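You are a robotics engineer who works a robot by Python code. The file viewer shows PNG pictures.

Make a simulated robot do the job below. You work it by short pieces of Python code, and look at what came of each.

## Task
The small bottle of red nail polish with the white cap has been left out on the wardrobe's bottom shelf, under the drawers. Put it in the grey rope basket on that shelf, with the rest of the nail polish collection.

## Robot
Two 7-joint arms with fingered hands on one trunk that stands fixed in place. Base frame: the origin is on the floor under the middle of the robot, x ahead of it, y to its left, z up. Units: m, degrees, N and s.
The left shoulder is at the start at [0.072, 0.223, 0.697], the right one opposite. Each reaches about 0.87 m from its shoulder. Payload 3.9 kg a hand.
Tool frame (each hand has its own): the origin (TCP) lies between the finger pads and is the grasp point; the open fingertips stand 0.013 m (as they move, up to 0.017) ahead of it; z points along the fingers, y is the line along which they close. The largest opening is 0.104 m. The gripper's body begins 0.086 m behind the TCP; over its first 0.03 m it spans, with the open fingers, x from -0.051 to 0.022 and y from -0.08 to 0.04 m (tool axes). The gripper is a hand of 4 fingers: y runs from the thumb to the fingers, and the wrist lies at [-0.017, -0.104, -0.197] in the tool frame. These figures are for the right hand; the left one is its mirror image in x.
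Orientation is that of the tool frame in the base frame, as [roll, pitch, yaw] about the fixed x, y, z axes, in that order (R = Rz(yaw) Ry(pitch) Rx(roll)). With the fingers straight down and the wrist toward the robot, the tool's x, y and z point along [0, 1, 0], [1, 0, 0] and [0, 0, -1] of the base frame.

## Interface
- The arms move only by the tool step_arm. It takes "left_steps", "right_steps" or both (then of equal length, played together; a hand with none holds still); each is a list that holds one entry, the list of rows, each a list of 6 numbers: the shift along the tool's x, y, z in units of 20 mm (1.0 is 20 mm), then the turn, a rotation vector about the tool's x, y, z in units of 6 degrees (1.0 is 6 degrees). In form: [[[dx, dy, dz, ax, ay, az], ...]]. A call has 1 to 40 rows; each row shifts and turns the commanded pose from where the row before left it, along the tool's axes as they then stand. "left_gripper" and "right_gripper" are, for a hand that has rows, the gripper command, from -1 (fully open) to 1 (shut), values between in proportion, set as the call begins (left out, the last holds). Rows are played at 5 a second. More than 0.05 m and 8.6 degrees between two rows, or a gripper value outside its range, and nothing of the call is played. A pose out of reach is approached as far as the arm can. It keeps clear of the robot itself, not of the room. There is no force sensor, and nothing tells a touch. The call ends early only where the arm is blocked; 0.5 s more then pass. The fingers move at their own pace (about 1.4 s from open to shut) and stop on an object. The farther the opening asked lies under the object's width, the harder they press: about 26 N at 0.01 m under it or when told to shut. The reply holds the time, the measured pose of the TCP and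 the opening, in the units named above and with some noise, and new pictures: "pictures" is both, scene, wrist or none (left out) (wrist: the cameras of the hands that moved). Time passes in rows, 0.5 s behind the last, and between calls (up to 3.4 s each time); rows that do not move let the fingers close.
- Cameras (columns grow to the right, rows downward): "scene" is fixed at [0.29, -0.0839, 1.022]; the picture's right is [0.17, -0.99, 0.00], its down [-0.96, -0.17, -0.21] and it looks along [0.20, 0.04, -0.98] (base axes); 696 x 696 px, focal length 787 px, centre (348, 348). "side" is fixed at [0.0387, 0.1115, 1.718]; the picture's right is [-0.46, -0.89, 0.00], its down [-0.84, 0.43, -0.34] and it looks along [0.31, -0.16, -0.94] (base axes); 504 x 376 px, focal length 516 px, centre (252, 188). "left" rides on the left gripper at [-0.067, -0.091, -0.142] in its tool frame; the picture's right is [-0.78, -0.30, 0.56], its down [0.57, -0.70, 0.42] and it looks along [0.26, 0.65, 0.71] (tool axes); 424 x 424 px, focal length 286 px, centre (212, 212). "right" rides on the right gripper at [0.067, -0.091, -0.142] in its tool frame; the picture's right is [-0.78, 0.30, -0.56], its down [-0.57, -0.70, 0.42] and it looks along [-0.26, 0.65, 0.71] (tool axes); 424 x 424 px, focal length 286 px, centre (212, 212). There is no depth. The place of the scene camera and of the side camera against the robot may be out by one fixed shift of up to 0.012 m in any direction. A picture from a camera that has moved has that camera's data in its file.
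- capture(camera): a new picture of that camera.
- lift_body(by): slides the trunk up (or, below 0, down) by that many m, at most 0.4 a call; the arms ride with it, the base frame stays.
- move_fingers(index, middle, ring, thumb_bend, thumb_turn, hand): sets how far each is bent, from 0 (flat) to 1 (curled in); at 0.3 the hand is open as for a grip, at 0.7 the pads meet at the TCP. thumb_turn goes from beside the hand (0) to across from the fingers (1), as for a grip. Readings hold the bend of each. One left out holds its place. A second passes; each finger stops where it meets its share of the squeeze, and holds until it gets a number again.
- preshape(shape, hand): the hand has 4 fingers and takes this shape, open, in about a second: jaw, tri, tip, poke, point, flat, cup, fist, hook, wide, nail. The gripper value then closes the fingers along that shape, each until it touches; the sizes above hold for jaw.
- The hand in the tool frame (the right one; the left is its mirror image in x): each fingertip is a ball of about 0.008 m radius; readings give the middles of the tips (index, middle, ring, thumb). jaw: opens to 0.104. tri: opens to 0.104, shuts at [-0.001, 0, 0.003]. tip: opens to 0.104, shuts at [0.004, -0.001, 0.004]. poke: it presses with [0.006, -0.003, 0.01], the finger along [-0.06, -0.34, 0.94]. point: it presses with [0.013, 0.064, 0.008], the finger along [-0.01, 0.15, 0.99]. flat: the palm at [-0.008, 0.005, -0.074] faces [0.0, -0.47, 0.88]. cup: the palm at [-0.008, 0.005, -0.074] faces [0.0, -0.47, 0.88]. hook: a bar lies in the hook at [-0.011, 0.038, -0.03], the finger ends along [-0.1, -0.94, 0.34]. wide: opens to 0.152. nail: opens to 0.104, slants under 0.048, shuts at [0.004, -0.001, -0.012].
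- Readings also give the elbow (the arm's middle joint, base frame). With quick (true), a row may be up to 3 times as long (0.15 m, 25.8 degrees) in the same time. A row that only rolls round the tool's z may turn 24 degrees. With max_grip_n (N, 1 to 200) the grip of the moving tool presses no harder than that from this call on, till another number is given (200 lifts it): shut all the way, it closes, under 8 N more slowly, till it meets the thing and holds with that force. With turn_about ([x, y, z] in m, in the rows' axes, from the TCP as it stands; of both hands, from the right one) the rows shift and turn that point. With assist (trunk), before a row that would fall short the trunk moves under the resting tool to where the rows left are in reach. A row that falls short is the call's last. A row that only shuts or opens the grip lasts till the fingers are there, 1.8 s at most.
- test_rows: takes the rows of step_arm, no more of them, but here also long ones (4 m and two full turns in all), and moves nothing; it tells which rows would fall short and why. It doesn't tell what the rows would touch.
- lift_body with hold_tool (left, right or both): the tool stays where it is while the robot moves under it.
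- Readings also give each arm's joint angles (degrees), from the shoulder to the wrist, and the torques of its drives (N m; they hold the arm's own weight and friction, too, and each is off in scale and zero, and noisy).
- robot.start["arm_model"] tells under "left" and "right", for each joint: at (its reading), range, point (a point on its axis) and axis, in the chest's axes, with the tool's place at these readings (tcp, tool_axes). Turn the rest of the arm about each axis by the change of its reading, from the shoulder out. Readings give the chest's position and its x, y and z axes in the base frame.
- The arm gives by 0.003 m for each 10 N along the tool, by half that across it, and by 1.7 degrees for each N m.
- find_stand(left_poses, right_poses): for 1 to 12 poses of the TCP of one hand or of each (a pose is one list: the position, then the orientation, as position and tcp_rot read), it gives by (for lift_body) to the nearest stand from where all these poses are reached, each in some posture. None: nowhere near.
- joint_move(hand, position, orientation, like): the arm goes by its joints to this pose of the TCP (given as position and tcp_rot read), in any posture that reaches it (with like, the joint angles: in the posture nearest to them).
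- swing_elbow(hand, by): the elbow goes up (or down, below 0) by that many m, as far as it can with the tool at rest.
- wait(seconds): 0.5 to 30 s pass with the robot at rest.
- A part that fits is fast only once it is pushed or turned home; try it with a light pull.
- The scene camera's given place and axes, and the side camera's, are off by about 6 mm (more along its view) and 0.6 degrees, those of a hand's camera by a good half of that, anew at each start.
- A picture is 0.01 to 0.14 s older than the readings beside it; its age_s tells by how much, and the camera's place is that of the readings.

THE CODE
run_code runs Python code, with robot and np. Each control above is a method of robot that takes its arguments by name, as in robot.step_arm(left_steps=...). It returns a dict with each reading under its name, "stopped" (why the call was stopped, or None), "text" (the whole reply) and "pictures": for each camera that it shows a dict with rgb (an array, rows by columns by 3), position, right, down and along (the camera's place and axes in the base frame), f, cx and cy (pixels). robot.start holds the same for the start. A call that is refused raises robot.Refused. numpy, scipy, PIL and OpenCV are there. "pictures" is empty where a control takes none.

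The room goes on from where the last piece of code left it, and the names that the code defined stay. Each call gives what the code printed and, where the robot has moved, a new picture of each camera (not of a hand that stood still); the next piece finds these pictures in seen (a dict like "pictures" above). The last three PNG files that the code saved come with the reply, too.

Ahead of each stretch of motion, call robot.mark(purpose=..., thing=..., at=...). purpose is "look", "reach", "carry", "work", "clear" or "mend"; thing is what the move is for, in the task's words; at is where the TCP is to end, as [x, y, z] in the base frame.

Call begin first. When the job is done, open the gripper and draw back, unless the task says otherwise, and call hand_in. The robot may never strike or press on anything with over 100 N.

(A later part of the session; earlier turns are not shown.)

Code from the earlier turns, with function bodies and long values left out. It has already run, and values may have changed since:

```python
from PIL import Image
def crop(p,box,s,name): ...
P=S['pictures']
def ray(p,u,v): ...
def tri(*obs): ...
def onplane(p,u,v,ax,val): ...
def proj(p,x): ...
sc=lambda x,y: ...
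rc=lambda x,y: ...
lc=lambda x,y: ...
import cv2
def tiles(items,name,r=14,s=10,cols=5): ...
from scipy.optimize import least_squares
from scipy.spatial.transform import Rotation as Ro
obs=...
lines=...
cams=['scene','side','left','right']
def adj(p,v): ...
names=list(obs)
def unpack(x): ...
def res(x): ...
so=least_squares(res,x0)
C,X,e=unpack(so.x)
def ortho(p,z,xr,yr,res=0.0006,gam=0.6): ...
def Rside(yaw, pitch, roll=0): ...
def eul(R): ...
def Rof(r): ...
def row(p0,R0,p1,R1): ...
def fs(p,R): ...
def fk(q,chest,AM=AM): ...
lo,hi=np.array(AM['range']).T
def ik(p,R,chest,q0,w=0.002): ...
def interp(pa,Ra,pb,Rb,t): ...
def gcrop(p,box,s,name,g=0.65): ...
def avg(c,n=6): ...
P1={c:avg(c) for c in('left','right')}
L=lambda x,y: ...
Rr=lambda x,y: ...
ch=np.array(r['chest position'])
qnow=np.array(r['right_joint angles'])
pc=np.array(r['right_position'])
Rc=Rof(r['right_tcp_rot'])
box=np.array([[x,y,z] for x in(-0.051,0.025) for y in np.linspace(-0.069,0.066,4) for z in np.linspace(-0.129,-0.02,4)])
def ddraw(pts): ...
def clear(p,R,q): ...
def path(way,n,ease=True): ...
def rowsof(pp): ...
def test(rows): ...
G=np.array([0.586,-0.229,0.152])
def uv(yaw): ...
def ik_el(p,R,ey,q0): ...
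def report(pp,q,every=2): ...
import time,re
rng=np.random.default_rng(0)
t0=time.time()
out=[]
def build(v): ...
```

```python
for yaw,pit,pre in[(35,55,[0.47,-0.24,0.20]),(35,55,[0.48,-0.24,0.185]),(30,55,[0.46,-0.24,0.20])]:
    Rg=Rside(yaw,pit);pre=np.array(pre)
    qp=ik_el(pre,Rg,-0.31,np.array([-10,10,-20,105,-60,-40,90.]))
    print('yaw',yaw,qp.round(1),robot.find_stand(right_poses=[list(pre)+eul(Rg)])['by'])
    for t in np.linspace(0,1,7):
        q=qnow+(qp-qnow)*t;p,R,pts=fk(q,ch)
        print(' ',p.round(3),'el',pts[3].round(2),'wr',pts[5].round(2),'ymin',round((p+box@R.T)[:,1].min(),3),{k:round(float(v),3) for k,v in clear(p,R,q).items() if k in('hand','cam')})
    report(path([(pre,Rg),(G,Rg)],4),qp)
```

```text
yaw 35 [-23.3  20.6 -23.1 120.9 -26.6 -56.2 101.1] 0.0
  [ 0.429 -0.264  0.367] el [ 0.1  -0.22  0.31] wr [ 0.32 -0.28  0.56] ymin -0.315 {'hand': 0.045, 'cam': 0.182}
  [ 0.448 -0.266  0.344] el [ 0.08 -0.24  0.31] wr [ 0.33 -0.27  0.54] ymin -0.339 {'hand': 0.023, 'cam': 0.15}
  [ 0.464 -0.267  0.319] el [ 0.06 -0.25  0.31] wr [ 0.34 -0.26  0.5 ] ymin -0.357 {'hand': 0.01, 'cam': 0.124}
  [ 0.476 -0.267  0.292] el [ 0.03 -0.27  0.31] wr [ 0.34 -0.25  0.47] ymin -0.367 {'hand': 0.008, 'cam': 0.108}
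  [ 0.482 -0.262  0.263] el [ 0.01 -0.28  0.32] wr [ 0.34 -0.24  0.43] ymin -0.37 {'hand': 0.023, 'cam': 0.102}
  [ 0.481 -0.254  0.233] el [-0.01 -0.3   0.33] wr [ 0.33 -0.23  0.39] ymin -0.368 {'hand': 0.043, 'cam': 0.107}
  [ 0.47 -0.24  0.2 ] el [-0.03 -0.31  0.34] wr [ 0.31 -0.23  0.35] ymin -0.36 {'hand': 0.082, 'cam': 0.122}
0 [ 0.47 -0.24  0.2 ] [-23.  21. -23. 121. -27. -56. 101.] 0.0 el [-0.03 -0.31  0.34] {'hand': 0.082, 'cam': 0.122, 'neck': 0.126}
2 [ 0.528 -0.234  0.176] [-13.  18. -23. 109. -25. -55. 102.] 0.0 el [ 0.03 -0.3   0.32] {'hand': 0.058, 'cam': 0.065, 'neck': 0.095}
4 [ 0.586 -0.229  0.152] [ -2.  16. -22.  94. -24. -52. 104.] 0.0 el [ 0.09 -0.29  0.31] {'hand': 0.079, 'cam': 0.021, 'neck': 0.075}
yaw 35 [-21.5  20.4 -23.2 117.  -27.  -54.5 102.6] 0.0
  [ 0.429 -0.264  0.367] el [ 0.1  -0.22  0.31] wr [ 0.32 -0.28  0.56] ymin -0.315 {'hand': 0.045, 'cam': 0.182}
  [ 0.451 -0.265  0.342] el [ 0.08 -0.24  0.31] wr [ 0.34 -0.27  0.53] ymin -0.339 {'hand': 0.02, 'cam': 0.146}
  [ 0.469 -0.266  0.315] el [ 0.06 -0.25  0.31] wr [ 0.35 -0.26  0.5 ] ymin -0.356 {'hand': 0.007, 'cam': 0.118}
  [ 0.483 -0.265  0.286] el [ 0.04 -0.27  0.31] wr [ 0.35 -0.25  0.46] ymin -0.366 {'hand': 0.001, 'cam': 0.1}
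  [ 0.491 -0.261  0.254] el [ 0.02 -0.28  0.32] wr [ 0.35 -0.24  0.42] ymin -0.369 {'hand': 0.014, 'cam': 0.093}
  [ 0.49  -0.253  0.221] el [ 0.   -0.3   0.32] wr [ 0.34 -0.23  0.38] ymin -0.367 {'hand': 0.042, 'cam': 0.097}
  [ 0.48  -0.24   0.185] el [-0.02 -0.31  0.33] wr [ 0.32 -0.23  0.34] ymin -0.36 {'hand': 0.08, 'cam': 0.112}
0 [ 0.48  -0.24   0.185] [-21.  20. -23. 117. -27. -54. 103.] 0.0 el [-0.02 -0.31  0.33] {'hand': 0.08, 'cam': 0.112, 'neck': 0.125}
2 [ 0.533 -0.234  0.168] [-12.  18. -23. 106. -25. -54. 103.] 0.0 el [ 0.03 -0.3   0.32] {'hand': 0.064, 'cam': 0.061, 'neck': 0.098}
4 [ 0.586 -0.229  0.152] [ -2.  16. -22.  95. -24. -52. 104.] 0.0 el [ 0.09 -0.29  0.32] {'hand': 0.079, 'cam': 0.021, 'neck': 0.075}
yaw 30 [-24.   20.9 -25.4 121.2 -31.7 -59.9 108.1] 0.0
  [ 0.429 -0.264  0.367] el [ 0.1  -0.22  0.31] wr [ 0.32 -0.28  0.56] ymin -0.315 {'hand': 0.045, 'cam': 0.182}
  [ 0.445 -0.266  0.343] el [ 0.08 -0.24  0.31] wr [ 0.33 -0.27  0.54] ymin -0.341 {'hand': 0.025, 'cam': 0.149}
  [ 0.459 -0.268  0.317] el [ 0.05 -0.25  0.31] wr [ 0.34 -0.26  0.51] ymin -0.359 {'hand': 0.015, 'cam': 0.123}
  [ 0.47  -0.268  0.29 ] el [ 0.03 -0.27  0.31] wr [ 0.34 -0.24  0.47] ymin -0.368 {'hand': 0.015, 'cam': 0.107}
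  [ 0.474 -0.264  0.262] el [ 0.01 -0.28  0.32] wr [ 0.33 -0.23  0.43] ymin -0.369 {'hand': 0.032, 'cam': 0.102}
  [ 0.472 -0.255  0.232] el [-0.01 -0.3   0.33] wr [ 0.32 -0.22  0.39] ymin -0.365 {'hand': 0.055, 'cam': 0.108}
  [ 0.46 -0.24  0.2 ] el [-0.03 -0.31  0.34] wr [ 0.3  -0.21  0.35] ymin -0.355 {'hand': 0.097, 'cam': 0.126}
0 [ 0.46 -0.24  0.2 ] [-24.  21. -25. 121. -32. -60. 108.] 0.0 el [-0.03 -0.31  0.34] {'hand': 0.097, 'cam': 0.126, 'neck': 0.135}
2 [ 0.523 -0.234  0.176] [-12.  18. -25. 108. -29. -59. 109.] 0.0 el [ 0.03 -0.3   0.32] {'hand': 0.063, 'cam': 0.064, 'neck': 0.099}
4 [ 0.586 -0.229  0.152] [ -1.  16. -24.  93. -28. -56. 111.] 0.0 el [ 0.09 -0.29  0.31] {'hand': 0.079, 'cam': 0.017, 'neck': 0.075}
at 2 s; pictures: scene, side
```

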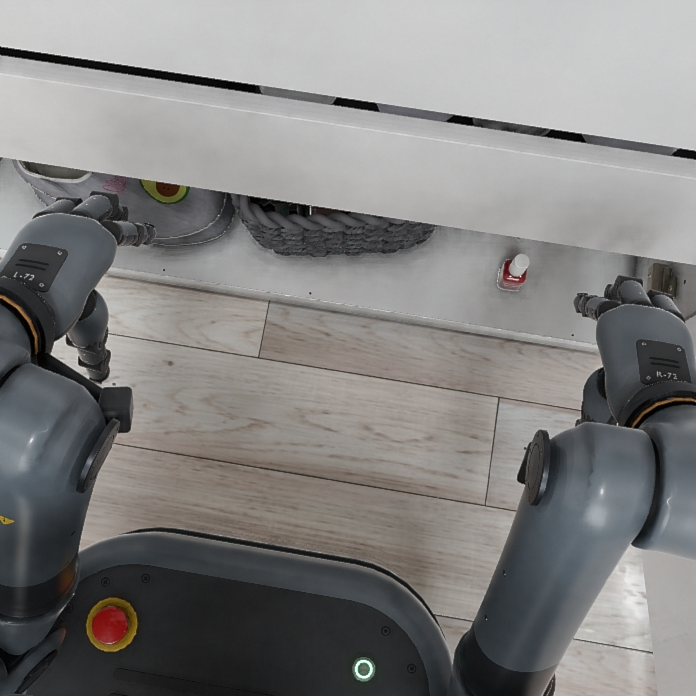

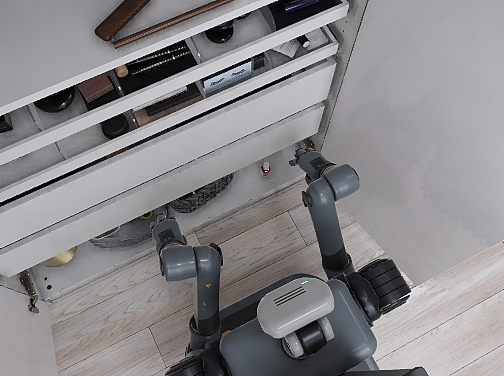

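```python
Rg=Rside(33,53);pre=np.array([0.455,-0.235,0.21])
qp=ik_el(pre,Rg,-0.31,np.array([-10,10,-20,105,-60,-40,90.]))
cl=[clear(*fk(qnow+(qp-qnow)*t,ch)[:2],qnow+(qp-qnow)*t)['hand'] for t in np.linspace(0,1,15)]
print(qp.round(1),min(cl))
assert min(cl)>0.014
def show(r):
    print(r['stopped'],{k:r[k] for k in r if k.startswith('right') or k in('time','chest position')})
robot.mark(purpose='reach',thing='small bottle of red nail polish with the white cap',at=[0.586,-0.229,0.152])
r=robot.preshape(shape='tip',hand='right');show(r)
r=robot.joint_move(hand='right',position=pre.tolist(),orientation=eul(Rg),like=qp.tolist());show(r)
```

```text
[-26.5  21.1 -24.6 123.7 -30.5 -56.1 105.7] 0.014478233285176157
None {'time': 2.7, 'right_position': [0.429, -0.2641, 0.3651], 'right_tcp_rot': [-180.0, 0.0, 90.0], 'right_finger_gap': 0.0985, 'right_shape': 'tip', 'right_bend': [0.32, 0.92, 0.93, 0.3, 0.98], 'right_fingertips': [[0.0122, 0.0579, 0.0034], [-0.0117, -0.0032, -0.0435], [-0.03, -0.0065, -0.0496], [0.0002, -0.0598, 0.0005]], 'right_joint angles': [-0.6, -0.6, -1.2, 143.7, -1.1, -106.2, 0.1], 'right_joint torques': [6.92, 0.41, 0.04, 6.02, -0.55, 0.7, 0.03], 'right_elbow': [0.1008, -0.2198, 0.3066], 'chest position': [-0.0004, -0.0006, 0.5967]}
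None {'time': 5.2, 'right_position': [0.4551, -0.2356, 0.2104], 'right_tcp_rot': [-180.0, -37.0, 33.0], 'right_finger_gap': 0.0979, 'right_shape': 'tip', 'right_bend': [0.32, 0.93, 0.95, 0.3, 0.98], 'right_fingertips': [[0.0122, 0.0579, 0.0034], [-0.0112, -0.0035, -0.0446], [-0.0293, -0.0071, -0.0539], [0.0002, -0.0598, 0.0005]], 'right_joint angles': [-27.6, 17.7, -23.3, 123.6, -30.8, -54.9, 102.3], 'right_joint torques': [3.26, 0.28, 1.5, 8.63, -1.25, 0.47, -0.04], 'right_elbow': [-0.0523, -0.2916, 0.3382], 'chest position': [-0.0005, -0.0006, 0.5965]}
at 5 s; pictures: scene, right, side
```

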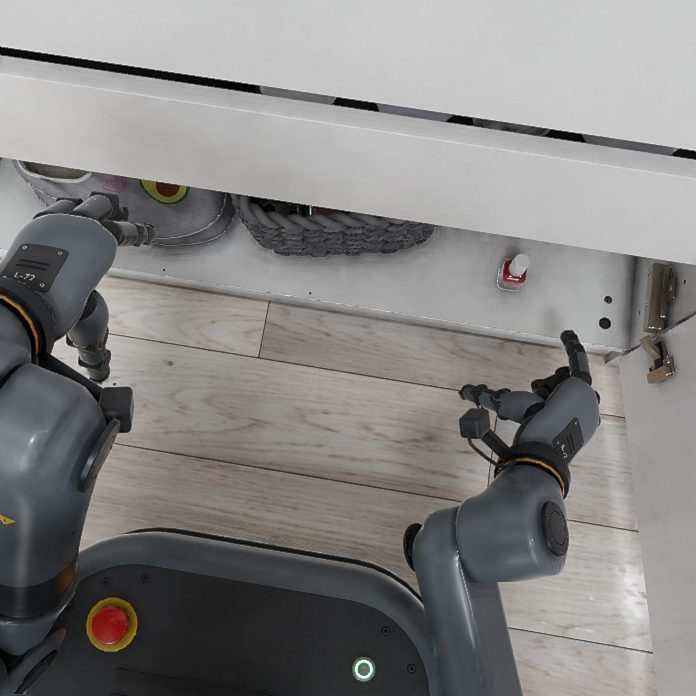

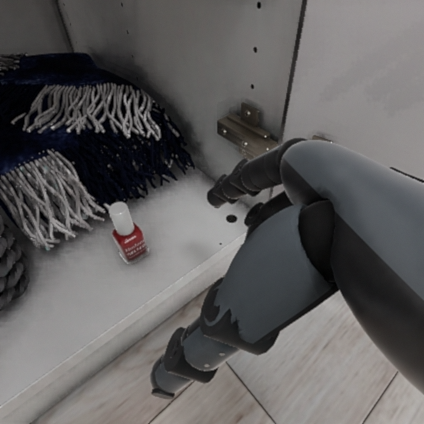

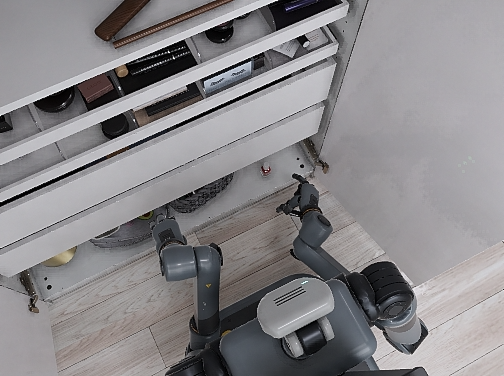

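```python
P2={'right':avg('right'),'scene':avg('scene',3)}
def mount(p,p0,v):
    # correction v (found at picture p0, base axes) carried along with the camera
    B=lambda a:np.array([a['right'],a['down'],a['along']]).T
    M=B(p)@B(p0).T
    return adj(p,np.r_[M@v[:3],M@v[3:]])
C2=mount(P2['right'],P['right'],so.x[18:24])
it=[(C2,*proj(C2,X[n]),n) for n in('cap','s1','d1','J2')]
tp=np.array(r['right_position']);tR=Rof(r['right_tcp_rot'])
for i in(0,3):
    w=tp+tR@np.array(r['right_fingertips'][i])
    it.append((C2,*proj(C2,w),'tip'));it.append((dict(C['scene'],rgb=P2['scene']['rgb']),*proj(C['scene'],w),'tipsc'))
tiles(it,'a.png',r=20,s=8,cols=4)
gcrop(C2,(90,190,170,280),11,'b.png',0.9)
```

```text
at 5 s; pictures: a.png, b.png
```

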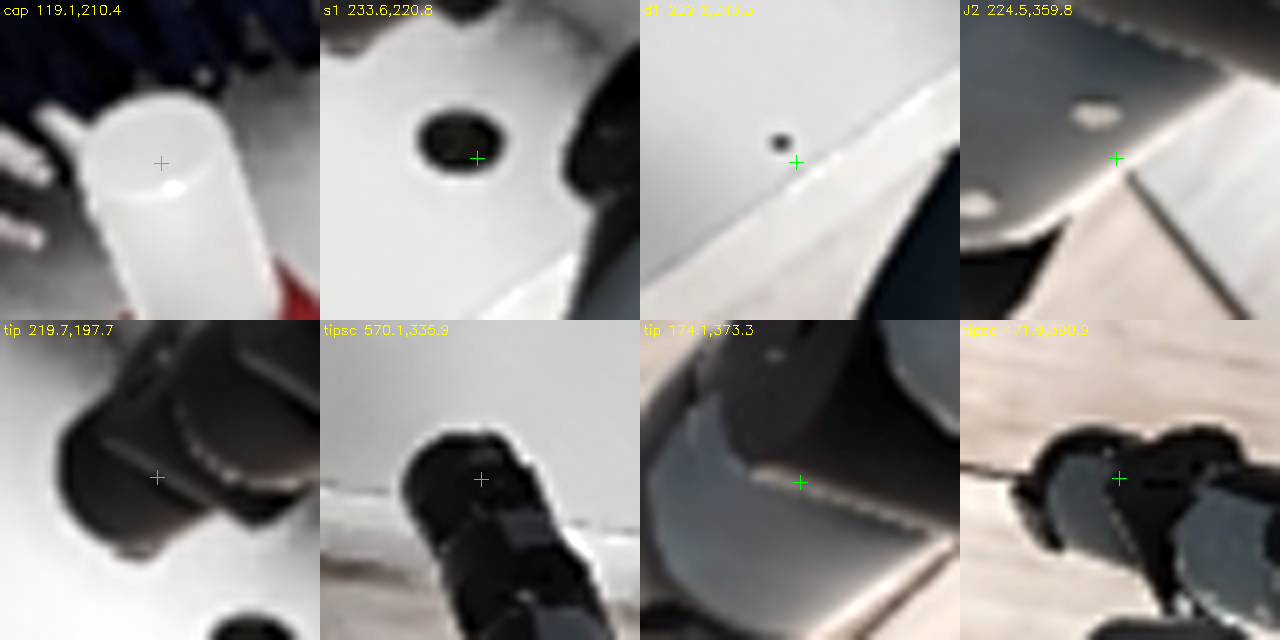

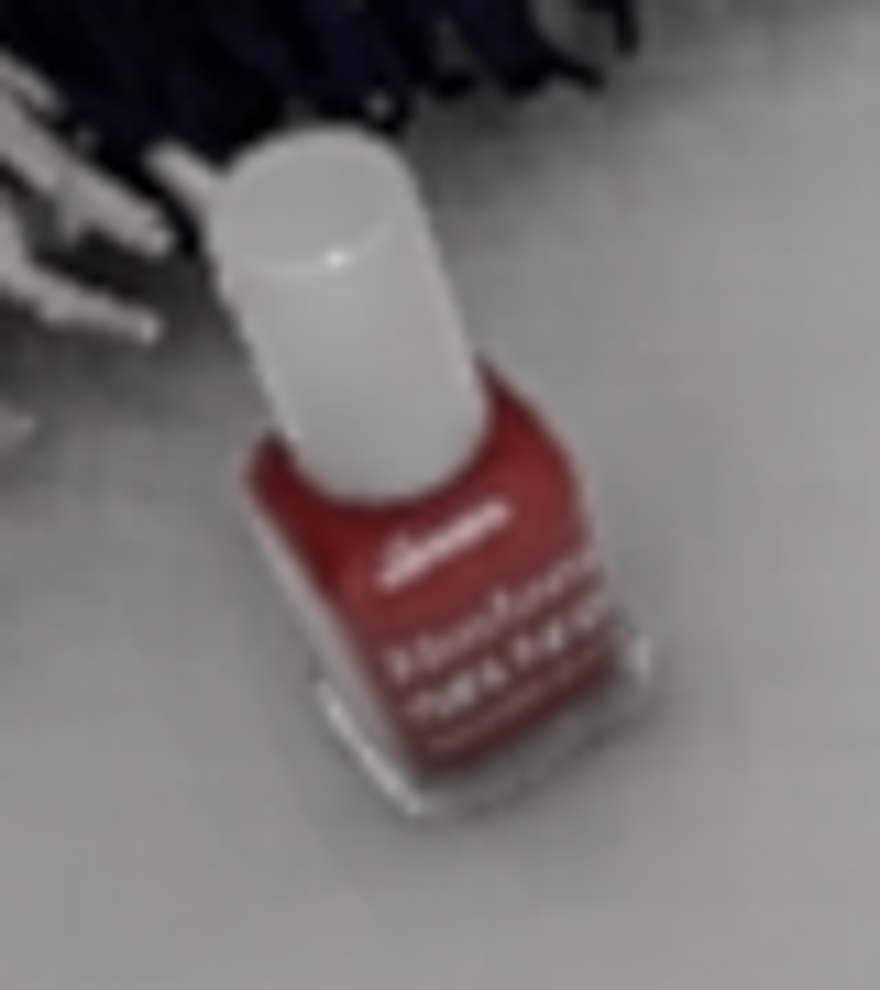

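```python
V={'scene':(P['scene'],'scene'),'side':(P['side'],'side'),'left':(P['left'],'left'),'right':(P['right'],'right'),'r1':(P1['right'],'right'),'l1':(P1['left'],'left'),'r2':(P2['right'],'right')}
obs['cap']['r1']=(105+662/16,190+265/16);obs['cap']['r2']=(118.4,207.9)
obs['s1']['r1']=(179.9,283);obs['s2']['r1']=(186.8,268.2)
obs['s1']['r2']=tuple(proj(C2,X['s1'])+[-2.0,-2.1]);obs['d1']['r2']=tuple(proj(C2,X['d1'])+[-1.9,-2.4])
obs['tan']={'l1':(234+931/7,50+262/7),'r1':(642/7,665/7)}
obs['d2']['l1']=(244+736/6,100+756/6)
X['tan']=np.array([0.6336,-0.0901,0.2302])
def bundle():
    global names,CV,X,e,mv
    names=list(obs);vs=list(V);nv=len(vs);n0=24+6*nv
    def unp(x):
        Cc={}
        for j,k in enumerate(vs):
            p,c=V[k];i=cams.index(c)
            Cc[k]=adj(mount(p,P[c],x[6*i:6*i+6]),x[24+6*j:30+6*j])
        return Cc,{n:x[n0+3*i:n0+3+3*i] for i,n in enumerate(names)},x[n0+3*len(names):]
    def res(x):
        Cc,Xx,e=unp(x);r=[];sh=e[4:7]
        for i,c in enumerate(cams):
            v=x[6*i:6*i+6]
            if c in('scene','side'): r+=list((v[:3]-sh)/0.005)+list(v[3:]/np.radians(0.45))
            else: r+=list(v[:3]/0.0025)+list(v[3:]/np.radians(0.3))
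        for j in range(nv):r+=list(x[24+6*j:27+6*j]/0.0007)+list(x[27+6*j:30+6*j]/np.radians(0.08))
        r+=list(sh/0.005)
        for n in names:
            for c,u in obs[n].items(): r+=list((proj(Cc[c],Xx[n])-u)/(0.35 if n not in('cap','avo') else 0.6))
            if n[0]=='J': r.append(Xx[n][2]/0.0005)
            if n in('s1','s2','d1','d2','d3','L2'): r.append((Xx[n][2]-e[0])/0.0007)
        a=np.array([e[1],0,e[2]]);d=np.array([e[3],1,0])
        for c,l in lines['drawer'].items():
            p0,p1=proj(Cc[c],a-0.2*d),proj(Cc[c],a+0.2*d);t=(p1-p0)/np.linalg.norm(p1-p0)
            for u in l:
                w=np.array(u)-p0;r.append((t[0]*w[1]-t[1]*w[0])/0.6)
        return np.array(r)
    x0=np.r_[so.x[:24],np.zeros(6*nv),np.concatenate([X[n] for n in names]),e]
    s=least_squares(res,x0);CV,X,e=unp(s.x);mv=s.x[:24]
    sd=np.sqrt(np.diag(np.linalg.inv(s.jac.T@s.jac)))
    print(s.cost*2,len(s.fun)-len(x0))
    for i,n in enumerate(names):
        if n in('cap','tan','s1'):print(n,X[n].round(4),sd[n0+3*i:n0+3+3*i].round(4))
    print(e.round(4),sd[-7:].round(4),mv[18:21].round(4),np.degrees(mv[21:24]).round(2))
lines['drawer']['r1']=[(122/7,0),(1120/7,822/7)]
lines['drawer']['l1']=[(234,50+830/7),(234+1080/7,50)]
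bundle()
pc=np.array(r['right_position']);Rc=Rof(r['right_tcp_rot']);qnow=np.array(r['right_joint angles'])
Rg=Rside(33,53);G=X['cap']-[0,0,0.014]-Rg@[0.004,-0.001,0.002];print(G)
pre=G-0.03*uv(33)+[0,0,0.012]
p1=path([(pc,Rc),(pre,Rg)],6);p2=path([(pre,Rg),(G,Rg)],3)
for cy,cr,py,pr in[(33,-25,15,-30),(33,-25,25,-30),(25,-20,10,-30),(33,-10,25,-10)]:
    p3=path([(G,Rg),(G+[-0.004,0.0,0.035],Rside(33,45,cr*0.2)),([0.565,-0.17,0.262],Rside(cy,15,cr)),([0.59,-0.06,0.28],Rside((cy+py)/2,6,(cr+pr)/2)),([0.655,-0.03,0.26],Rside(py,15,pr)),([0.67,-0.025,0.23],Rside(py,25,pr))],18)
    print(test(rowsof(p1)+rowsof(p2)+rowsof(p3)))
```

```text
25.953017114387144 56
s1 [ 0.5555 -0.3521  0.0883] [0.0018 0.002  0.0031]
cap [ 0.5918 -0.2306  0.1618] [0.0019 0.0014 0.0027]
tan [ 0.6343 -0.0919  0.232 ] [0.0022 0.0013 0.0023]
[ 0.0883  0.5453  0.3458  0.0013 -0.0013  0.0012 -0.0006] [0.003  0.002  0.0022 0.0036 0.0038 0.004  0.0038] [ 0.0013 -0.0012 -0.0005] [-0.08 -0.31  0.07]
[ 0.5886537  -0.23385014  0.1470092 ]
right hand would fall short: row 16, 17, 18, 19, 20, 21, 22, 23, 24, 25, 26, 27 (row 16: joint 7 at its end (1 is at the shoulder); short by 0.018 m and 5.0 degrees; anot
right hand would fall short: row 16, 17, 18, 19, 20, 21, 22 (row 16: joint 7 at its end (1 is at the shoulder); short by 0.011 m and 5.0 degrees; another posture of the a
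right hand would fall short: row 16, 17, 18, 19, 20, 21, 22, 23, 24, 25, 26, 27 (row 16: the arm would meet the robot's body; short by 0.008 m and 2.0 degrees; another po
right hand would fall short: row 16, 17, 18, 19, 20, 21, 22, 23, 24, 25, 26, 27 (row 16: the arm would meet the robot's body; short by 0.003 m and 1.0 degrees; another po
at 5 s; pictures: scene, side
```

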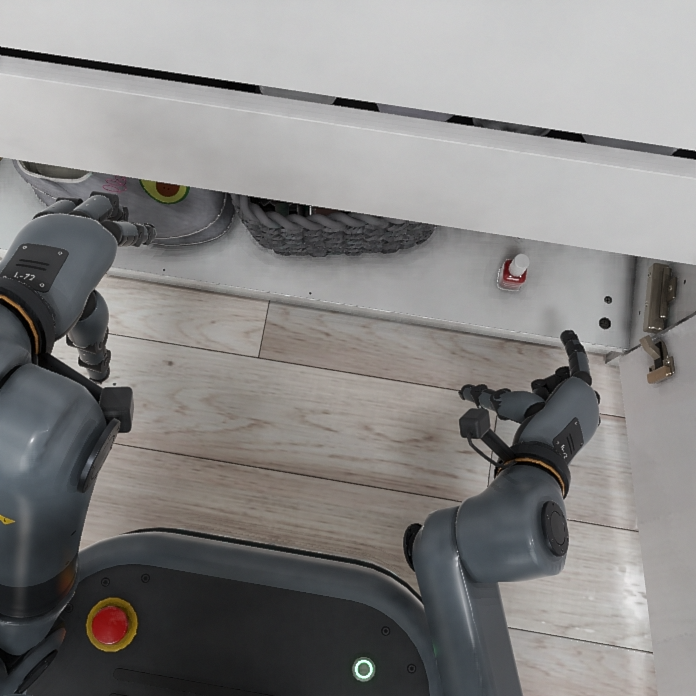

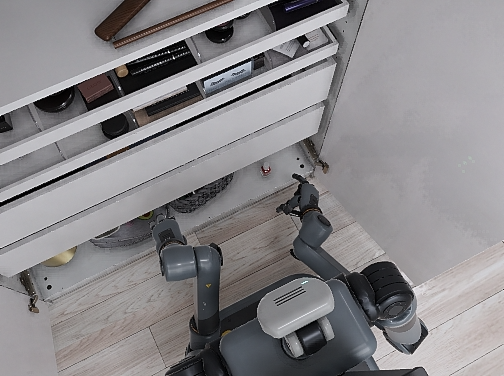

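```python
def mk(gy,cy,cp,cr,hy,py,pr):
    Rg=Rside(gy,53);G=X['cap']-[0,0,0.014]-Rg@[0.004,-0.001,0.002]
    pre=G-0.03*uv(gy)+[0,0,0.012]
    p1=path([(pc,Rc),(pre,Rg)],6);p2=path([(pre,Rg),(G,Rg)],3)
    p3=path([(G,Rg),(G+[-0.004,0.0,0.035],Rside(gy+(cy-gy)*0.3,45,cr*0.2)),([0.57,-0.17,0.262],Rside(cy,cp,cr)),([0.585,-0.06,0.278],Rside(hy,6,(cr+pr)/2)),([0.655,-0.03,0.262],Rside((py+hy)/2,15,pr)),([0.68,-0.028,0.225],Rside(py,30,pr))],22)
    return p1,p2,p3
for a in[(40,45,15,-20,45,30,-35),(45,50,15,-20,50,25,-35),(45,55,15,-25,55,25,-35),(45,55,15,-25,55,35,-35),(50,60,15,-25,60,25,-35),(40,40,20,-35,40,25,-40),(35,35,20,-35,35,25,-45),(35,35,20,-45,30,20,-50),(45,50,20,-10,45,35,-30)]:
    p1,p2,p3=mk(*a);print(a,test(rowsof(p1)+rowsof(p2)+rowsof(p3)))
for a in[(45,55,15,-25,55,25,-35),(40,40,20,-35,40,25,-40)]:
    p1,p2,p3=mk(*a);report(p1+p2[1:]+p3[1:],qnow,2)
```

```text
(40, 45, 15, -20, 45, 30, -35) right hand would fall short: row 16, 17, 18, 19, 20, 21, 27 (row 16: the arm would meet the robot's body; short by 0.008 m and 3.0 degrees; another posture of the arm rea
(45, 50, 15, -20, 50, 25, -35) right hand would fall short: row 25 (row 25: the arm would meet the robot's body; short by 0.011 m and 2.0 degrees; another posture of the arm reaches the last pose; with
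(45, 55, 15, -25, 55, 25, -35) every row is in reach
(45, 55, 15, -25, 55, 35, -35) right hand would fall short: row 20 (row 20: the arm would meet the robot's body; short by 0.024 m and 3.0 degrees; another posture of the arm reaches the last pose; with
(50, 60, 15, -25, 60, 25, -35) right hand would fall short: row 22 (row 22: the arm would meet the robot's body; short by 0.025 m and 2.0 degrees; another posture of the arm reaches the last pose; with
(40, 40, 20, -35, 40, 25, -40) right hand would fall short: row 17, 18, 19, 20, 21, 22, 23, 24, 25 (row 17: the arm would meet the robot's body; short by 0.018 m and 6.0 degrees; another posture of the
(35, 35, 20, -35, 35, 25, -45) right hand would fall short: row 17, 18, 19, 20, 21, 22, 23 (row 17: joint 7 at its end (1 is at the shoulder); short by 0.009 m and 3.0 degrees; another posture of the a
(35, 35, 20, -45, 30, 20, -50) right hand would fall short: row 16, 17, 18, 19, 20, 21, 22, 23 (row 16: the arm would meet the robot's body; short by 0.007 m and 3.0 degrees; another posture of the arm
(45, 50, 20, -10, 45, 35, -30) right hand would fall short: row 18, 22, 23, 24, 25, 27, 28, 29, 30, 31 (row 18: the arm would meet the robot's body; short by 0.018 m and 4.0 degrees; another posture of
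0 [ 0.455 -0.236  0.21 ] [-27.  18. -23. 124. -31. -55. 102.] 0.0 el [-0.05 -0.29  0.34] {'hand': 0.094, 'cam': 0.14, 'neck': 0.138}
2 [ 0.489 -0.242  0.195] [-21.  20. -21. 118. -24. -52. 100.] 0.0 el [-0.02 -0.31  0.33] {'hand': 0.07, 'cam': 0.11, 'neck': 0.115}
4 [ 0.535 -0.25   0.174] [-13.  23. -20. 108. -16. -47.  97.] 0.0 el [ 0.03 -0.33  0.33] {'hand': 0.059, 'cam': 0.07, 'neck': 0.094}
6 [ 0.568 -0.256  0.159] [ -7.  25. -21. 101. -10. -43.  94.] 0.0 el [ 0.06 -0.34  0.33] {'hand': 0.074, 'cam': 0.044, 'neck': 0.083}
8 [ 0.583 -0.241  0.151] [ -4.  23. -22.  96. -12. -42.  95.] 0.0 el [ 0.08 -0.33  0.33] {'hand': 0.082, 'cam': 0.036, 'neck': 0.082}
10 [ 0.588 -0.235  0.158] [ -4.  23. -22.  96. -12. -39.  95.] 0.0 el [ 0.08 -0.33  0.33] {'hand': 0.077, 'cam': 0.036, 'neck': 0.078}
12 [ 0.585 -0.234  0.184] [ -6.  28. -21. 100.  -8. -30.  93.] 0.0 el [ 0.06 -0.35  0.33] {'hand': 0.054, 'cam': 0.051, 'neck': 0.072}
14 [ 0.581 -0.227  0.213] [ -9.  29. -20. 101.  -7. -17.  92.] 0.0 el [ 0.05 -0.36  0.34] {'hand': 0.032, 'cam': 0.076, 'neck': 0.065}
16 [ 0.576 -0.208  0.24 ] [-11.  26. -18.  99.  -7.  -1.  89.] 0.0 el [ 0.04 -0.34  0.33] {'hand': 0.015, 'cam': 0.102, 'neck': 0.061}
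18 [ 0.57  -0.173  0.261] [-10.  21. -18.  96.  -7.  13.  85.] 0.0 el [ 0.04 -0.32  0.32] {'hand': 0.007, 'cam': 0.121, 'neck': 0.061}
20 [ 0.566 -0.123  0.274] [ -9.  15. -20.  93.  -7.  21.  81.] 0.0 el [ 0.05 -0.29  0.31] {'hand': 0.006, 'cam': 0.131, 'neck': 0.062}
22 [ 0.575 -0.074  0.278] [ -7.   7. -21.  89.  -8.  23.  75.] 0.0 el [ 0.06 -0.25  0.31] {'hand': 0.006, 'cam': 0.126, 'neck': 0.059}
24 [ 0.611 -0.043  0.275] [ -3.  -5. -17.  83. -10.  20.  64.] 0.0 el [ 0.08 -0.19  0.31] {'hand': 0.002, 'cam': 0.098, 'neck': 0.052}
26 [ 0.652 -0.031  0.264] [  2. -18.  -8.  76. -13.  16.  49.] 0.0 el [ 0.11 -0.13  0.32] {'hand': -0.001, 'cam': 0.064, 'neck': 0.053}
28 [ 0.671 -0.028  0.247] [  4. -23.  -5.  84.  39.   5. -12.] 0.03 el [ 0.11 -0.11  0.33] {'hand': 0.002, 'cam': 0.043, 'neck': 0.056}
30 [ 0.678 -0.028  0.231] [  7.  -8. -12.  86. 109.  19. -68.] 0.0 el [ 0.13 -0.17  0.32] {'hand': 0.008, 'cam': 0.032, 'neck': 0.058}
31 [ 0.68  -0.028  0.225] [  8. -10. -12.  85. 109.  22. -71.] 0.0 el [ 0.13 -0.17  0.32] {'hand': 0.011, 'cam': 0.03, 'neck': 0.059}
0 [ 0.455 -0.236  0.21 ] [-27.  18. -23. 124. -31. -55. 102.] 0.0 el [-0.05 -0.29  0.34] {'hand': 0.094, 'cam': 0.14, 'neck': 0.138}
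2 [ 0.488 -0.241  0.195] [-21.  19. -22. 117. -26. -53. 101.] 0.0 el [-0.02 -0.3   0.33] {'hand': 0.072, 'cam': 0.109, 'neck': 0.116}
4 [ 0.533 -0.248  0.174] [-13.  20. -20. 108. -21. -49.  99.] 0.0 el [ 0.03 -0.31  0.32] {'hand': 0.06, 'cam': 0.068, 'neck': 0.096}
6 [ 0.566 -0.253  0.159] [ -7.  21. -20. 100. -17. -46.  98.] 0.0 el [ 0.06 -0.32  0.32] {'hand': 0.074, 'cam': 0.042, 'neck': 0.086}
8 [ 0.582 -0.24   0.151] [ -4.  19. -21.  96. -19. -45.  99.] 0.0 el [ 0.07 -0.31  0.32] {'hand': 0.082, 'cam': 0.033, 'neck': 0.083}
10 [ 0.588 -0.235  0.157] [ -4.  19. -21.  96. -20. -42. 100.] 0.0 el [ 0.07 -0.31  0.32] {'hand': 0.076, 'cam': 0.034, 'neck': 0.081}
12 [ 0.585 -0.234  0.184] [ -8.  21. -19.  99. -21. -33. 100.] 0.0 el [ 0.06 -0.32  0.32] {'hand': 0.053, 'cam': 0.05, 'neck': 0.077}
14 [ 0.581 -0.227  0.212] [-11.  19. -16. 100. -26. -20.  99.] 0.0 el [ 0.04 -0.31  0.32] {'hand': 0.027, 'cam': 0.078, 'neck': 0.068}
16 [ 0.576 -0.209  0.239] [-14.  10. -11.  99. -33.  -4.  94.] 0.0 el [ 0.02 -0.27  0.31] {'hand': 0.004, 'cam': 0.107, 'neck': 0.063}
18 [ 0.571 -0.176  0.26 ] [-15.   0.  -8.  96. -35.  12.  84.] 0.0 el [ 0.02 -0.22  0.31] {'hand': 0.004, 'cam': 0.13, 'neck': 0.063}
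20 [ 0.566 -0.129  0.273] [-15.  -9.  -7.  92. -33.  24.  75.] 0.0 el [ 0.03 -0.17  0.31] {'hand': 0.007, 'cam': 0.144, 'neck': 0.067}
22 [ 0.572 -0.081  0.278] [-13. -17.  -7.  86. -31.  30.  68.] 0.0 el [ 0.04 -0.13  0.32] {'hand': 0.007, 'cam': 0.143, 'neck': 0.067}
24 [ 0.602 -0.047  0.277] [ -7. -23.  -5.  79. -28.  31.  59.] 0.0 el [ 0.07 -0.11  0.33] {'hand': 0.003, 'cam': 0.117, 'neck': 0.058}
26 [ 0.642 -0.033  0.268] [  0. -23.  -6.  76. -11.  23.  38.] 0.0 el [ 0.1  -0.11  0.33] {'hand': -0.004, 'cam': 0.08, 'neck': 0.054}
28 [ 0.666 -0.028  0.251] [  3. -23.  -7.  80.  21.  13.   3.] 0.0 el [ 0.11 -0.11  0.33] {'hand': -0.002, 'cam': 0.055, 'neck': 0.056}
30 [ 0.677 -0.028  0.233] [  4. -23.   0.  86.  90.   4. -70.] 0.02 el [ 0.12 -0.11  0.33] {'hand': 0.005, 'cam': 0.043, 'neck': 0.061}
31 [ 0.68  -0.028  0.225] [  5. -19.  -2.  85. 103.   9. -80.] 0.0 el [ 0.12 -0.13  0.33] {'hand': 0.008, 'cam': 0.04, 'neck': 0.062}
at 5 s; pictures: scene, side
```

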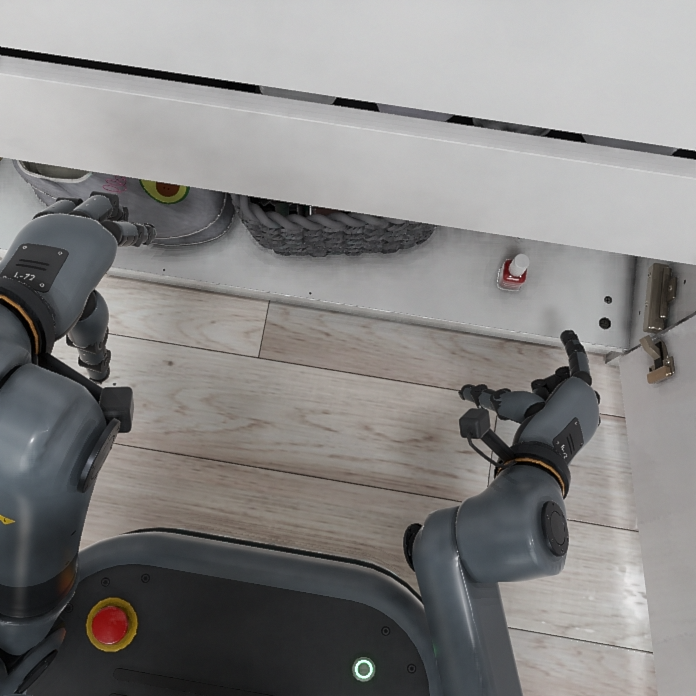

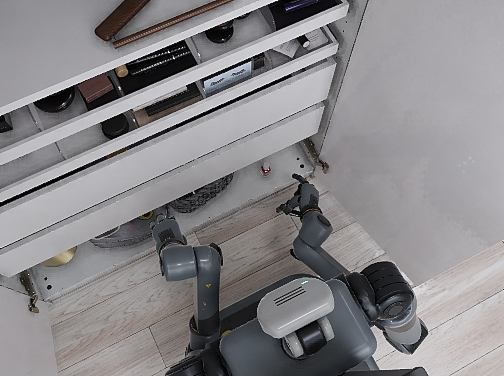

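```python
Rg=Rside(40,53);G=X['cap']-[0,0,0.014]-Rg@[0.004,-0.001,0.002]
via=G-0.035*uv(18)+[0,0,0.02]
pp=path([(pc,Rc),(via,Rside(39,53)),(G,Rg)],9)
print(G,test(rowsof(pp)));report(pp,qnow,3)
robot.mark(purpose='reach',thing='small bottle of red nail polish with the white cap',at=G.round(4).tolist())
r=robot.step_arm(right_steps=[rowsof(pp)],right_gripper=-0.1,max_grip_n=15);show(r)
P3=avg('right');C3=mount(P3,P['right'],mv[18:24])
def pose(r):return np.array(r['right_position']),Rof(r['right_tcp_rot'])
def over(p,pts,box,s,name,g=0.7):
    im=(255*(np.array(p['rgb'])/255.)**g).astype(np.uint8)[box[1]:box[3],box[0]:box[2]]
    im=cv2.resize(im,None,fx=s,fy=s,interpolation=cv2.INTER_CUBIC)
    for w in pts:
        u=(proj(p,w)-box[:2])*s;cv2.drawMarker(im,(int(u[0]),int(u[1])),(0,255,0),cv2.MARKER_CROSS,12,1)
    Image.fromarray(im).save(name)
tp,tR=pose(r);ft=[tp+tR@np.array(f) for f in r['right_fingertips']]
over(C3,[X['cap'],ft[0],ft[3],(ft[0]+ft[3])/2],(120,190,280,370),5,'a.png')
Cs=dict(CV['scene'],rgb=avg('scene',3)['rgb'])
over(Cs,[X['cap'],ft[0],ft[3],(ft[0]+ft[3])/2],(440,210,600,340),6,'b.png')
```

```text
[ 0.58907127 -0.23420919  0.1470092 ] every row is in reach
0 [ 0.455 -0.236  0.21 ] [-27.  18. -23. 124. -31. -55. 102.] 0.0 el [-0.05 -0.29  0.34] {'hand': 0.094, 'cam': 0.14, 'neck': 0.138}
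3 [ 0.497 -0.244  0.194] [-20.  19. -21. 116. -24. -53. 100.] 0.0 el [-0.01 -0.31  0.33] {'hand': 0.064, 'cam': 0.101, 'neck': 0.109}
6 [ 0.552 -0.246  0.169] [-10.  20. -20. 104. -19. -48.  99.] 0.0 el [ 0.04 -0.31  0.32] {'hand': 0.064, 'cam': 0.051, 'neck': 0.088}
9 [ 0.589 -0.234  0.147] [ -3.  18. -21.  94. -19. -45. 100.] 0.0 el [ 0.08 -0.3   0.32] {'hand': 0.086, 'cam': 0.03, 'neck': 0.081}
None {'time': 7.5, 'right_position': [0.5885, -0.2347, 0.1466], 'right_tcp_rot': [179.8, -37.0, 40.2], 'right_finger_gap': 0.058, 'right_shape': 'tip', 'right_bend': [0.49, 0.93, 0.95, 0.47, 0.99], 'right_fingertips': [[0.0101, 0.0349, 0.0045], [-0.0116, -0.0033, -0.0464], [-0.0293, -0.0071, -0.0539], [-0.0007, -0.0381, 0.0032]], 'right_joint angles': [-3.0, 17.6, -20.8, 93.6, -19.9, -44.5, 99.4], 'right_joint torques': [7.96, 1.34, 3.12, 8.34, -1.34, 0.5, 0.02], 'right_elbow': [0.0819, -0.3001, 0.3178], "right joints allow a turn about the tool's z of": [0.0, -350.0], 'chest position': [-0.0005, -0.0006, 0.5968]}
at 7 s; pictures: scene, right, side, a.png, b.png
```

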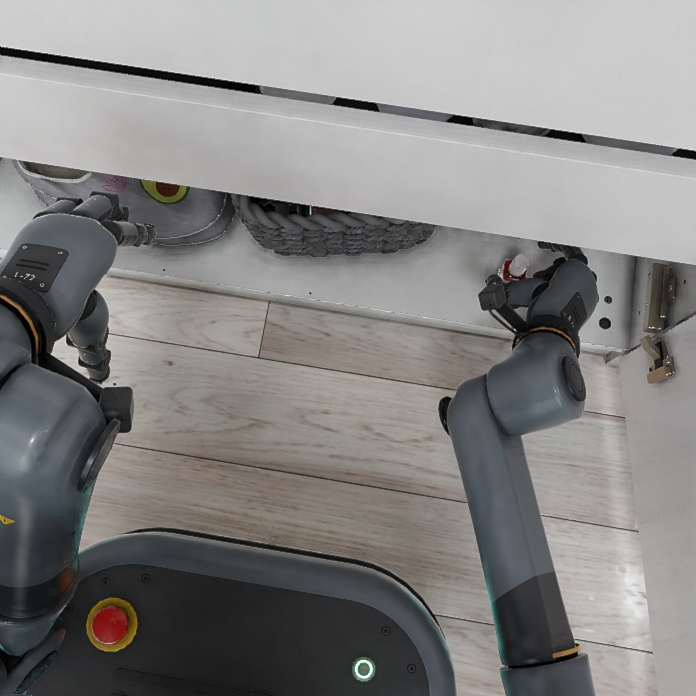

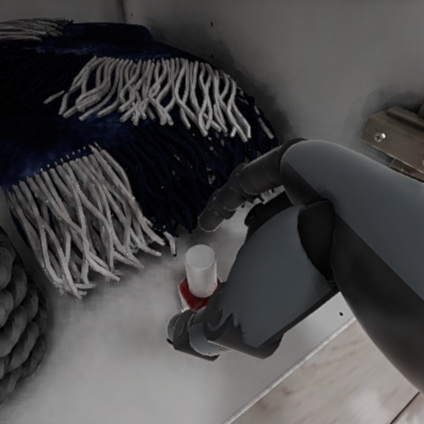

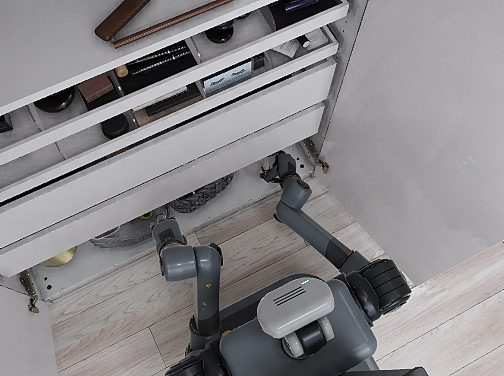

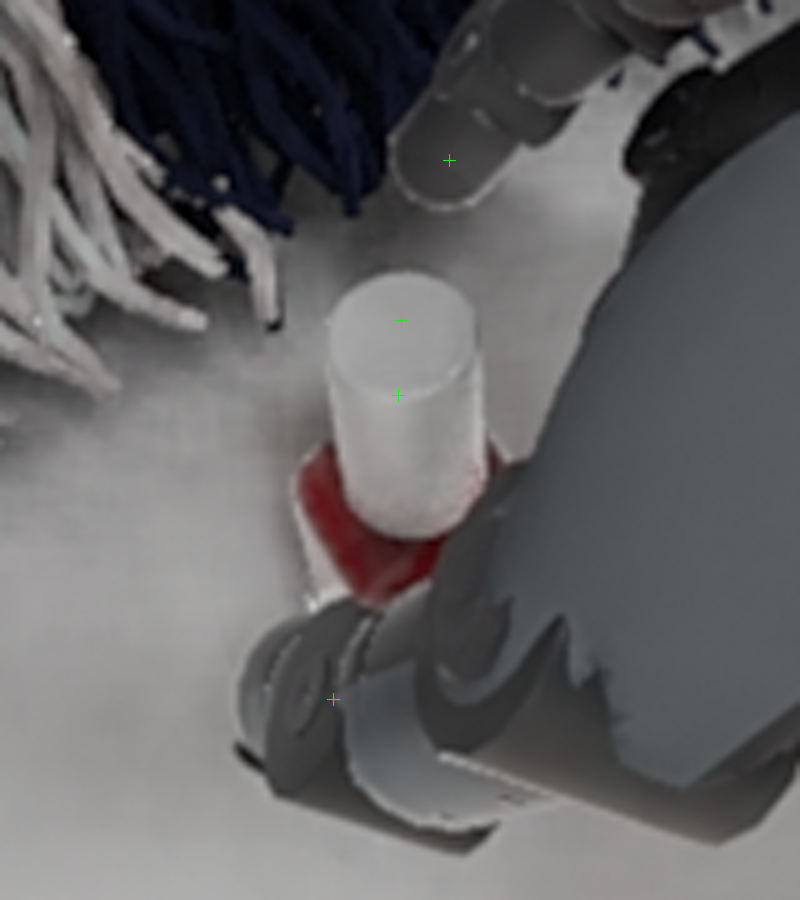

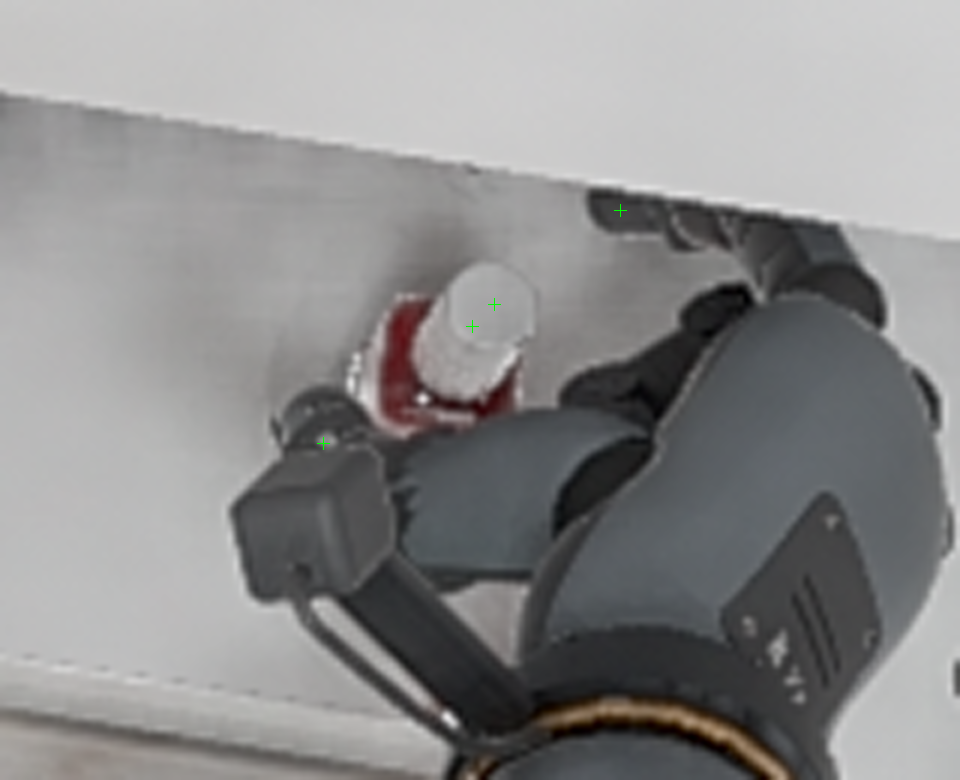

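```python
r=robot.step_arm(right_steps=[[[0,0,0,0,0,0]]],right_gripper=1,max_grip_n=15);show(r)
V['r3']=(P3,'right');obs['cap']['r3']=(120+403/5,190+333/5);bundle()
P4=avg('right');C4=mount(P4,P['right'],mv[18:24])
tp,tR=pose(r);ft=[tp+tR@np.array(f) for f in r['right_fingertips']]
over(C4,[X['cap'],ft[0],ft[3],(ft[0]+ft[3])/2],(120,190,280,370),5,'a.png')
Cs=dict(CV['scene'],rgb=avg('scene',3)['rgb'])
over(Cs,[X['cap'],ft[0],ft[3],(ft[0]+ft[3])/2],(440,210,600,340),6,'b.png')
```

```text
None {'time': 10.2, 'right_position': [0.588, -0.2344, 0.1469], 'right_tcp_rot': [180.0, -36.9, 39.9], 'right_finger_gap': 0.0121, 'right_shape': 'tip', 'right_bend': [0.67, 0.96, 0.98, 0.64, 1.0], 'right_fingertips': [[0.008, 0.0113, 0.0036], [-0.0109, -0.0029, -0.0511], [-0.03, -0.0063, -0.0577], [-0.0003, -0.0155, 0.0016]], 'right_joint angles': [-3.0, 17.6, -20.8, 93.8, -19.8, -44.7, 99.4], 'right_joint torques': [8.4, 2.77, 3.06, 7.93, -1.14, 0.36, -0.1], 'right_elbow': [0.0823, -0.3002, 0.3188], "right joints allow a turn about the tool's z of": [0.0, -350.0], 'chest position': [-0.0005, -0.0006, 0.5968]}
27.171480041793966 58
s1 [ 0.5552 -0.3515  0.0889] [0.0017 0.0019 0.003 ]
cap [ 0.5914 -0.2302  0.1621] [0.0018 0.0013 0.0027]
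tan [ 0.634  -0.0917  0.2321] [0.0021 0.0013 0.0023]
[ 0.0889  0.545   0.346   0.0009 -0.0012  0.0012 -0.0008] [0.003  0.0019 0.0021 0.0036 0.0038 0.004  0.0038] [ 0.0018 -0.0006 -0.0005] [-0.11 -0.25  0.07]
at 10 s; pictures: scene, right, side, a.png, b.png
```

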